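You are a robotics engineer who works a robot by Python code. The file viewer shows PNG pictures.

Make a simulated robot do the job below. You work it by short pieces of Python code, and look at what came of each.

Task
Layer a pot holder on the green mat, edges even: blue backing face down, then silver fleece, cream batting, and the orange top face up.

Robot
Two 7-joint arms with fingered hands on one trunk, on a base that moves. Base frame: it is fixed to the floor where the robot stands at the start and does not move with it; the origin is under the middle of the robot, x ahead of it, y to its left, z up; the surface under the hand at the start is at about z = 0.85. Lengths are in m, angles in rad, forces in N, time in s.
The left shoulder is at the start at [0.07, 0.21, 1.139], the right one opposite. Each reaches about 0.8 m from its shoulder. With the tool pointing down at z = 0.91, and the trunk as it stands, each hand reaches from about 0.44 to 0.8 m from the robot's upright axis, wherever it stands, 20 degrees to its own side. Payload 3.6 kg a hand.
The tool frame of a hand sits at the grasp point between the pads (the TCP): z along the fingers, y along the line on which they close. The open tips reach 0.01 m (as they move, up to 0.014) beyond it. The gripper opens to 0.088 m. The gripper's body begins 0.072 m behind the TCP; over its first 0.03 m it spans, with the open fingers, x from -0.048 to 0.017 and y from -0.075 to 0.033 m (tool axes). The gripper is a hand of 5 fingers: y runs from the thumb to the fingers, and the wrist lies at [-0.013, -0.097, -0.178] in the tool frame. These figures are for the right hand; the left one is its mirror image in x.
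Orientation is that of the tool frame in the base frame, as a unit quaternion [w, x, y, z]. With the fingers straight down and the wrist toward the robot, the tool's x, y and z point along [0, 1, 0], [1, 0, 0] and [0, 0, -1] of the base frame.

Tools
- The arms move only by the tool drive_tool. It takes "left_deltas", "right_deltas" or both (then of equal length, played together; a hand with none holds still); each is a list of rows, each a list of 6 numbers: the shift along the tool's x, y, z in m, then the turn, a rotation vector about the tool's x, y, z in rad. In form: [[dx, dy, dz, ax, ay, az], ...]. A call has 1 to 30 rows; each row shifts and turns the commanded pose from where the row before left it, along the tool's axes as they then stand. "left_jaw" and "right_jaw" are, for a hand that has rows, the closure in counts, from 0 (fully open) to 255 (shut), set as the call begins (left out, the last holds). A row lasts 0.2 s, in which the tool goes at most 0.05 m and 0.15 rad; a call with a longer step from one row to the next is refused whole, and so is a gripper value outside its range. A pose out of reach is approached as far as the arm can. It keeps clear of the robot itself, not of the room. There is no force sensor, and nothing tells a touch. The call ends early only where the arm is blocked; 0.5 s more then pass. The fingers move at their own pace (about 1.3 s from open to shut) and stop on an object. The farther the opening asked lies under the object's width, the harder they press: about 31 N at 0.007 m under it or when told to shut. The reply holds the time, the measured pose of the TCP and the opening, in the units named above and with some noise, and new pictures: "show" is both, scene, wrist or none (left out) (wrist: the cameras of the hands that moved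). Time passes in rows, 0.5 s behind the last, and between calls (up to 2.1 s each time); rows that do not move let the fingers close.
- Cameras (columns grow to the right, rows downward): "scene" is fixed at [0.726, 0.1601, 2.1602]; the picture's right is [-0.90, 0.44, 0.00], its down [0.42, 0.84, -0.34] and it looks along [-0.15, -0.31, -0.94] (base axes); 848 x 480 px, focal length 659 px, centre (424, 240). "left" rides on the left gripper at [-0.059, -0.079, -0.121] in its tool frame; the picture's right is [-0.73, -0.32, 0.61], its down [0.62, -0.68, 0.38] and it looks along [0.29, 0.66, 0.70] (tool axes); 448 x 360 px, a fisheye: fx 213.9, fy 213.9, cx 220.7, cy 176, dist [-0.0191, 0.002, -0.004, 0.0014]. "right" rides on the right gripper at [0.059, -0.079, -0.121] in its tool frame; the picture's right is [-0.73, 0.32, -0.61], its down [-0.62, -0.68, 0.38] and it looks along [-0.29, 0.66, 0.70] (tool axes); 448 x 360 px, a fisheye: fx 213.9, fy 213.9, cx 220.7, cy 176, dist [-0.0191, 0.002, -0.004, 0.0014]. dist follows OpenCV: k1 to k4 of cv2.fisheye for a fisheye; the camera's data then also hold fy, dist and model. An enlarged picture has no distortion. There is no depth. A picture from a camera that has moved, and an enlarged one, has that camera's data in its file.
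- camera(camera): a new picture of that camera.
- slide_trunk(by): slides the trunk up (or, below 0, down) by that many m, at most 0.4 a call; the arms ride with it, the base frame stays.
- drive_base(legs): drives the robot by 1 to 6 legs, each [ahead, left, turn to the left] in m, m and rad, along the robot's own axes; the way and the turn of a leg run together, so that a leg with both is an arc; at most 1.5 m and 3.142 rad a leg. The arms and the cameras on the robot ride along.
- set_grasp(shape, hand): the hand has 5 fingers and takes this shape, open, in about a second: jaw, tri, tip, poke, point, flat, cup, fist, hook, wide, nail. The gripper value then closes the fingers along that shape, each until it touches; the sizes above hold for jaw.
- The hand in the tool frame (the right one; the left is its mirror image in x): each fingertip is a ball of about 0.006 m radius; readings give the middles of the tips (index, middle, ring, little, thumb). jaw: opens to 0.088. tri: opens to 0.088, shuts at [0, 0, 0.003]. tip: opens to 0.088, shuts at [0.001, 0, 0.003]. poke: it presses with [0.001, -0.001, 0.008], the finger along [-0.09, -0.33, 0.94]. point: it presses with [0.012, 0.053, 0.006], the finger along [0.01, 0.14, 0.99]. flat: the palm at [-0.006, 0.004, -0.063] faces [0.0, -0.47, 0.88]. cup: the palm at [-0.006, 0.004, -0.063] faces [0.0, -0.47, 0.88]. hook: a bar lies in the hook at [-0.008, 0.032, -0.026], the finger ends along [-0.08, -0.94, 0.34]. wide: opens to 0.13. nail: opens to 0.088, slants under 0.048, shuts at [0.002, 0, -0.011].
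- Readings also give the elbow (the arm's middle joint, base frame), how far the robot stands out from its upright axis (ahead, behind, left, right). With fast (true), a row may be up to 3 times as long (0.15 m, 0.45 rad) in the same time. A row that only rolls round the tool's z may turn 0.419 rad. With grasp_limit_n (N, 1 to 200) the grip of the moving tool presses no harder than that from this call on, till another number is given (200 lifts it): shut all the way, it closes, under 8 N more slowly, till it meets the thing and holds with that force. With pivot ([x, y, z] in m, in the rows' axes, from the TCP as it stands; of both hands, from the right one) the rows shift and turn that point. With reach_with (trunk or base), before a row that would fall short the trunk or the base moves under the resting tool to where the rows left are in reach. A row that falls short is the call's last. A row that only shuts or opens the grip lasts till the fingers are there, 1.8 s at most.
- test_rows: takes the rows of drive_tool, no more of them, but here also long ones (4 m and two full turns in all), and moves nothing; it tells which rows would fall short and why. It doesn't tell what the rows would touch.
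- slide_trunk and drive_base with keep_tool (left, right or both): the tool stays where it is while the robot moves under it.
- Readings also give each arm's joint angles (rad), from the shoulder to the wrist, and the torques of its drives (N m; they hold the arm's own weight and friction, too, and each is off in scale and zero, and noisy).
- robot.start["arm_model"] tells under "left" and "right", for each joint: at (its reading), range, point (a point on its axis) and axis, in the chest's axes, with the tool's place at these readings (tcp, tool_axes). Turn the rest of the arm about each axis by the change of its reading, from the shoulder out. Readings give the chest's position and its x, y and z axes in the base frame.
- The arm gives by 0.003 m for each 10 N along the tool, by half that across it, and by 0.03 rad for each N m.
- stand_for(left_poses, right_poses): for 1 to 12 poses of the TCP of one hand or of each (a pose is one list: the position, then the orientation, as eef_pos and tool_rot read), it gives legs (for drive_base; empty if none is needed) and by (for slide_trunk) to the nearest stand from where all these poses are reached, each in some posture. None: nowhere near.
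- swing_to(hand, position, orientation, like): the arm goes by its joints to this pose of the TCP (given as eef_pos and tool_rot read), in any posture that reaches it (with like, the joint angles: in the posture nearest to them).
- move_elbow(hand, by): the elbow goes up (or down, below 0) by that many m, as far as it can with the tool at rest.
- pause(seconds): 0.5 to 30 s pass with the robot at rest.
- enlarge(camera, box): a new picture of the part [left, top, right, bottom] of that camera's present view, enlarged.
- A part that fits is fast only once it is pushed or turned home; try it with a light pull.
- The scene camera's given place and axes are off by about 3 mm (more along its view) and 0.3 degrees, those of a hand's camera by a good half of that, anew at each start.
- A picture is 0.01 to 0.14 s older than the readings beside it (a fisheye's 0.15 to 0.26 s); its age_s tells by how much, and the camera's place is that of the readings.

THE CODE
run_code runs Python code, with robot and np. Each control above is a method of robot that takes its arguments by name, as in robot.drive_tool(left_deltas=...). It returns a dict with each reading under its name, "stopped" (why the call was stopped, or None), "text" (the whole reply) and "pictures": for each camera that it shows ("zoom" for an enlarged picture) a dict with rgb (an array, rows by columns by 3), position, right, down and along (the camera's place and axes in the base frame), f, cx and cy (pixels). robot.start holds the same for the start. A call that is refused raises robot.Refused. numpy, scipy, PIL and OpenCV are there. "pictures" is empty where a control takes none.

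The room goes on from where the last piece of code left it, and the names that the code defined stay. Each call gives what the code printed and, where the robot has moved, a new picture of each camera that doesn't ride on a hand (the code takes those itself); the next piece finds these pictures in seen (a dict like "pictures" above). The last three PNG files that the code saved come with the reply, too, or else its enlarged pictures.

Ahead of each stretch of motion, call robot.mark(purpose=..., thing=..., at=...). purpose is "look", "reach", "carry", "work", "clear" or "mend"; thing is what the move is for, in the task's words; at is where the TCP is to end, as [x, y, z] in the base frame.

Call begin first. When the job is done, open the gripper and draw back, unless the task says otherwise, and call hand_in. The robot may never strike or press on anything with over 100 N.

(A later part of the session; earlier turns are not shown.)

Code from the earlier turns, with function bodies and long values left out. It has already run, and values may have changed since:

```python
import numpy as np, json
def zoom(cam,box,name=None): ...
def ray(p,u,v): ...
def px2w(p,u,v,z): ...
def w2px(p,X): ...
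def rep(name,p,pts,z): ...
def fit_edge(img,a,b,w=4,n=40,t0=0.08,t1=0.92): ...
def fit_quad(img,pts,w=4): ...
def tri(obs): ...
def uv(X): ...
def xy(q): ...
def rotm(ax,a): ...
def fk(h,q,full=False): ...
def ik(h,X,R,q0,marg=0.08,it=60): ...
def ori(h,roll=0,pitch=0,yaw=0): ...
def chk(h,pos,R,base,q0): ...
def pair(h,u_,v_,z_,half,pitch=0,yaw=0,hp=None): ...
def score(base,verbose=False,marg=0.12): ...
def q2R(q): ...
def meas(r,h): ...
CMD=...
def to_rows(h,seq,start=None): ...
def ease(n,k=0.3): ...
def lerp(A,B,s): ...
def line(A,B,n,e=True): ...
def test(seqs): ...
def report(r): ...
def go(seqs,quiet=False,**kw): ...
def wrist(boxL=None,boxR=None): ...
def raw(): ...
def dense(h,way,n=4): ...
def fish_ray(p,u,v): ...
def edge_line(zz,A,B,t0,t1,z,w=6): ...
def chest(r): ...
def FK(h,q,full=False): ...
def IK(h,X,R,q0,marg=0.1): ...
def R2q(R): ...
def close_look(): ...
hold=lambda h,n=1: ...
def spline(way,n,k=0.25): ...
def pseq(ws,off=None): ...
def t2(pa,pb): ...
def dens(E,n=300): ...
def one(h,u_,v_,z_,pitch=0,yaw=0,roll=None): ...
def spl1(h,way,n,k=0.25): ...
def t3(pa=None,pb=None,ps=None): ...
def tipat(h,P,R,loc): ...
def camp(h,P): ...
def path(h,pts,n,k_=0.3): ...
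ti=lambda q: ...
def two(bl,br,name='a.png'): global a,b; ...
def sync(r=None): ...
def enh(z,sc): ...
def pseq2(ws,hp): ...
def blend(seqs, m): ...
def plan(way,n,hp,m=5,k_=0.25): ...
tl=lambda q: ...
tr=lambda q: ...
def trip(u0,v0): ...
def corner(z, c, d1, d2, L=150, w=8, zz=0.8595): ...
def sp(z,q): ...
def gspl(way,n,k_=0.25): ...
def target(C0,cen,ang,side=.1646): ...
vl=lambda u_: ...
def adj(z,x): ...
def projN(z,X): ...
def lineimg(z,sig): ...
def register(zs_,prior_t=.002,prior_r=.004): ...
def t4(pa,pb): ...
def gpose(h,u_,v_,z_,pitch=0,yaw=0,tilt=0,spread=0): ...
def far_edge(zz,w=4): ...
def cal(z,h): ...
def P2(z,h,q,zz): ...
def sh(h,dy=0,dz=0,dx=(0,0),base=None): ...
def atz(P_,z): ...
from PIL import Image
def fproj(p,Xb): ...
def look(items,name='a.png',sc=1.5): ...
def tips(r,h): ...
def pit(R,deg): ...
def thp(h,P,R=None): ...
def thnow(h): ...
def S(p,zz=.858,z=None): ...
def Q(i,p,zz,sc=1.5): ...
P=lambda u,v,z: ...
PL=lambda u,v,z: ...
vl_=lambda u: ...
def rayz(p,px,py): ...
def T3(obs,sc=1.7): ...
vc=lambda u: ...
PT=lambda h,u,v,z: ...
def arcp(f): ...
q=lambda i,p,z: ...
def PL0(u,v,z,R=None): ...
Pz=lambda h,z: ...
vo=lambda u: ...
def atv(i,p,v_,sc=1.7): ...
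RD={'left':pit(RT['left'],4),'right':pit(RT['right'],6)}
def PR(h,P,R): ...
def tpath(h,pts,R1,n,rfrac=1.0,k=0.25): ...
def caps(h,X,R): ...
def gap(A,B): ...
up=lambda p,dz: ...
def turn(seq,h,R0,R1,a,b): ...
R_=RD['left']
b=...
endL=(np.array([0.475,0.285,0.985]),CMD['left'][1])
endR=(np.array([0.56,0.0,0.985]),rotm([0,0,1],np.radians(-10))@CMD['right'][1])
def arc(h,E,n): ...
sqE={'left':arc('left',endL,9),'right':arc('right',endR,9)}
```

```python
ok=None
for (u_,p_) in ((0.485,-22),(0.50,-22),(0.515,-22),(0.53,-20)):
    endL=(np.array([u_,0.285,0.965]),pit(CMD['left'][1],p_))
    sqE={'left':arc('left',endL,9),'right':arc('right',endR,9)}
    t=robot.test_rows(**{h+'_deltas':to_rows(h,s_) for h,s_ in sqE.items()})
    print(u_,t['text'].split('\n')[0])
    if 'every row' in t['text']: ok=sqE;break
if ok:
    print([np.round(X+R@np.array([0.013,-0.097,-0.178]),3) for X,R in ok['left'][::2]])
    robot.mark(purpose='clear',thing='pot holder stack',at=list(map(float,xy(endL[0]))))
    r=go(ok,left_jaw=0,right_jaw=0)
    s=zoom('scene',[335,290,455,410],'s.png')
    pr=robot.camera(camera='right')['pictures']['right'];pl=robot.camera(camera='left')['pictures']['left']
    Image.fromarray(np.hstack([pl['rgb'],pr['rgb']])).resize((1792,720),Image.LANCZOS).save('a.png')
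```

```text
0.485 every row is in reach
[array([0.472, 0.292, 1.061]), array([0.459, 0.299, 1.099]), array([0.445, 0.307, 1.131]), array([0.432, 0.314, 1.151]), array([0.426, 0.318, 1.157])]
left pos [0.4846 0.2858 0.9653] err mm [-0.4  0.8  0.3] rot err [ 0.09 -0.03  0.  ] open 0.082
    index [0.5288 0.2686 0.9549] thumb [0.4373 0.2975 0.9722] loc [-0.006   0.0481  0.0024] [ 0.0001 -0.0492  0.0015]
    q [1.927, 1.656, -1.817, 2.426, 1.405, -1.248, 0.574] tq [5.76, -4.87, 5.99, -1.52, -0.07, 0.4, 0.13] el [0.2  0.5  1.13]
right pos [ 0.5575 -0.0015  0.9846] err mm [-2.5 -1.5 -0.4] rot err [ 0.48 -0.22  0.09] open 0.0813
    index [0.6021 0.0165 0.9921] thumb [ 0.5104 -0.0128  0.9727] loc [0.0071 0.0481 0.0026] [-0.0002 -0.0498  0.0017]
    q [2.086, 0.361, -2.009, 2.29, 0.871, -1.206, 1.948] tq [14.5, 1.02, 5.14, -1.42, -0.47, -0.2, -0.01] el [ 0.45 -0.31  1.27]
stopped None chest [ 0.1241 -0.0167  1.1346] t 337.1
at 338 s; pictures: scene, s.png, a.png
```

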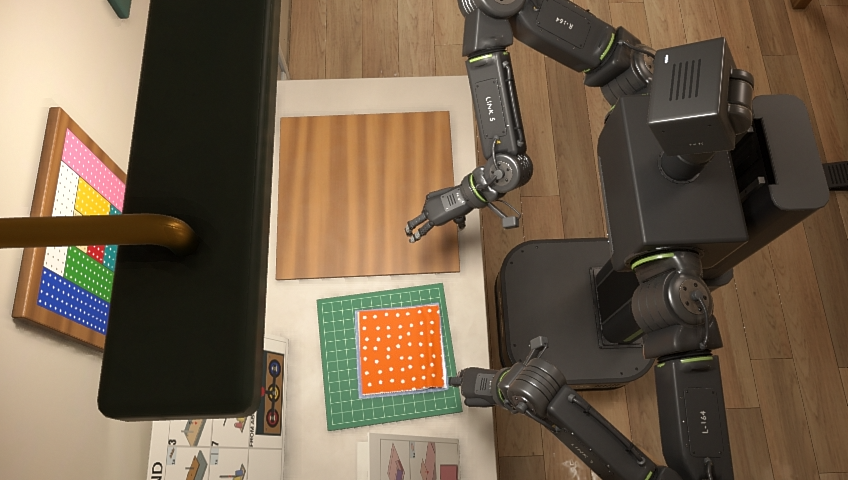

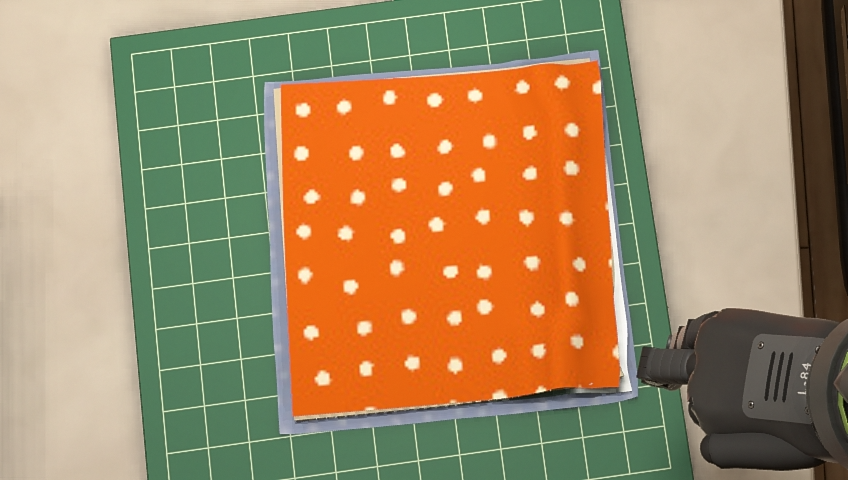

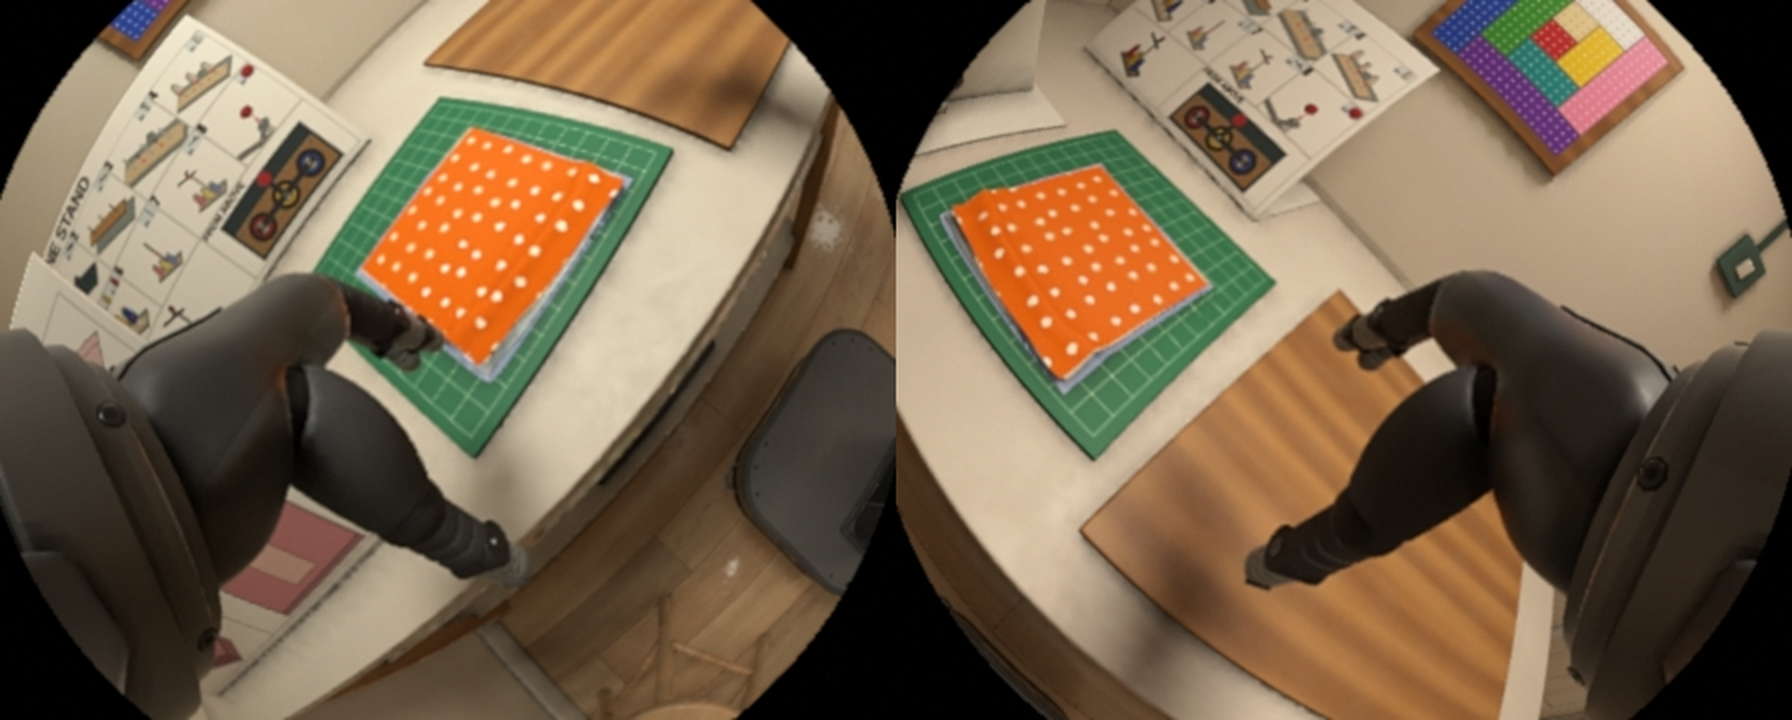

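```python
O=np.array([S(p,z_)[:2] for p,z_ in (((282,86),.862),((293,416),.862),((619,386),.866),((599,61),.863))])
B=np.array([S(p,.856)[:2] for p in ((265,83),(280,434),(638,397),(598,51))])
print('orange',O,O.mean(0));print('blue',B,B.mean(0));print('corner gaps mm',np.round((O-B)*1000,1))
def ang(Q_):
    c=Q_-Q_.mean(0);ref=np.array([[1,-1],[1,1],[-1,1],[-1,-1]]);return np.degrees(np.arctan2((ref[:,0]*c[:,1]-ref[:,1]*c[:,0]).sum(),(ref*c).sum()))
print('angles',ang(O),ang(B))
zs=[zoom('scene',b_)['rgb'] for b_ in ([348,300,378,322],[425,296,455,318],[350,382,380,404],[428,374,458,396])]
A=np.vstack([np.hstack(zs[:2]),np.hstack(zs[2:])]);Image.fromarray(A.astype('uint8')).save('c.png')
Z=look([('left',(0.57,0.2,0.86),60),('right',(0.6,0.17,0.86),60)],sc=1.7)
```

```text
orange [[0.7159 0.1159]
 [0.7125 0.2792]
 [0.5546 0.2725]
 [0.5557 0.1104]] [0.6347 0.1945]
blue [[0.725  0.1124]
 [0.7194 0.2867]
 [0.5453 0.2769]
 [0.5557 0.1033]] [0.6363 0.1948]
corner gaps mm [[-9.1  3.5]
 [-6.9 -7.5]
 [ 9.3 -4.4]
 [ 0.   7.1]]
angles 1.4865964180727738 2.890100519551533
at 342 s; pictures: c.png, a.png
```

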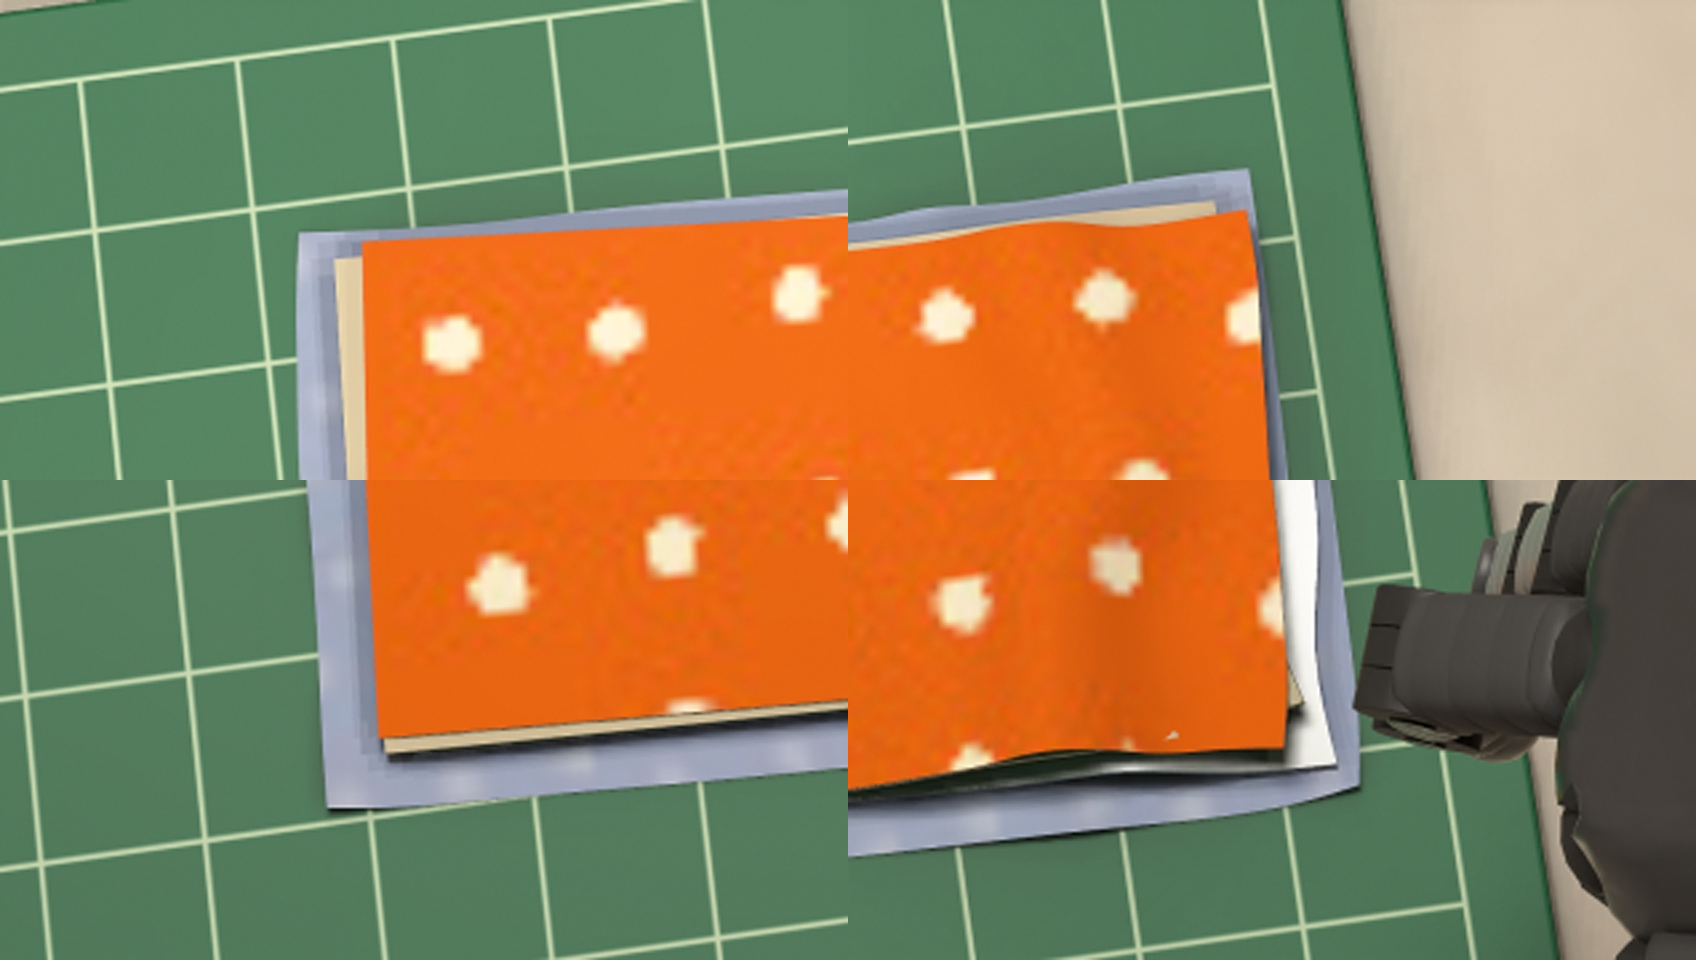

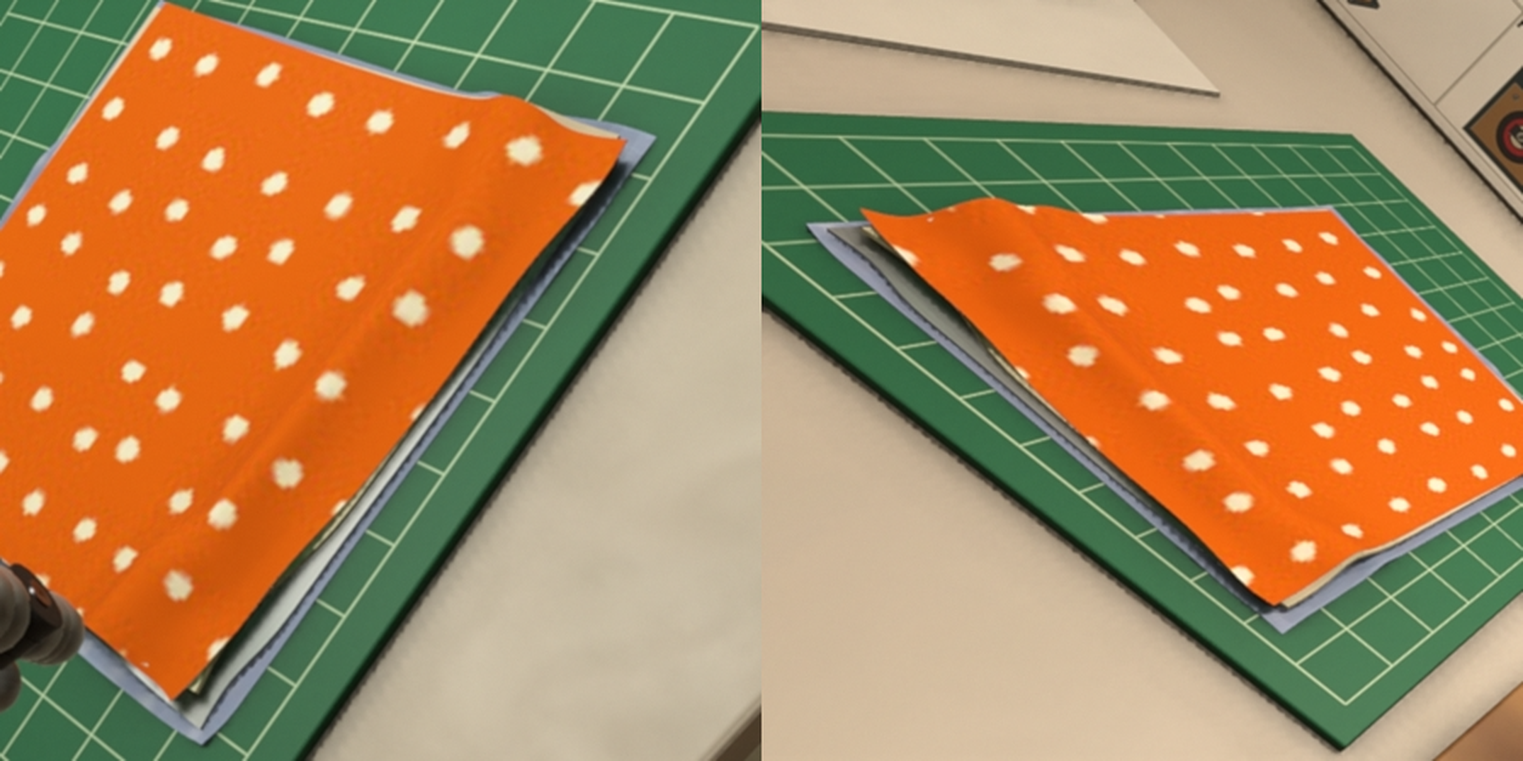

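Request:
hand_in()

```text
Handed in.
```

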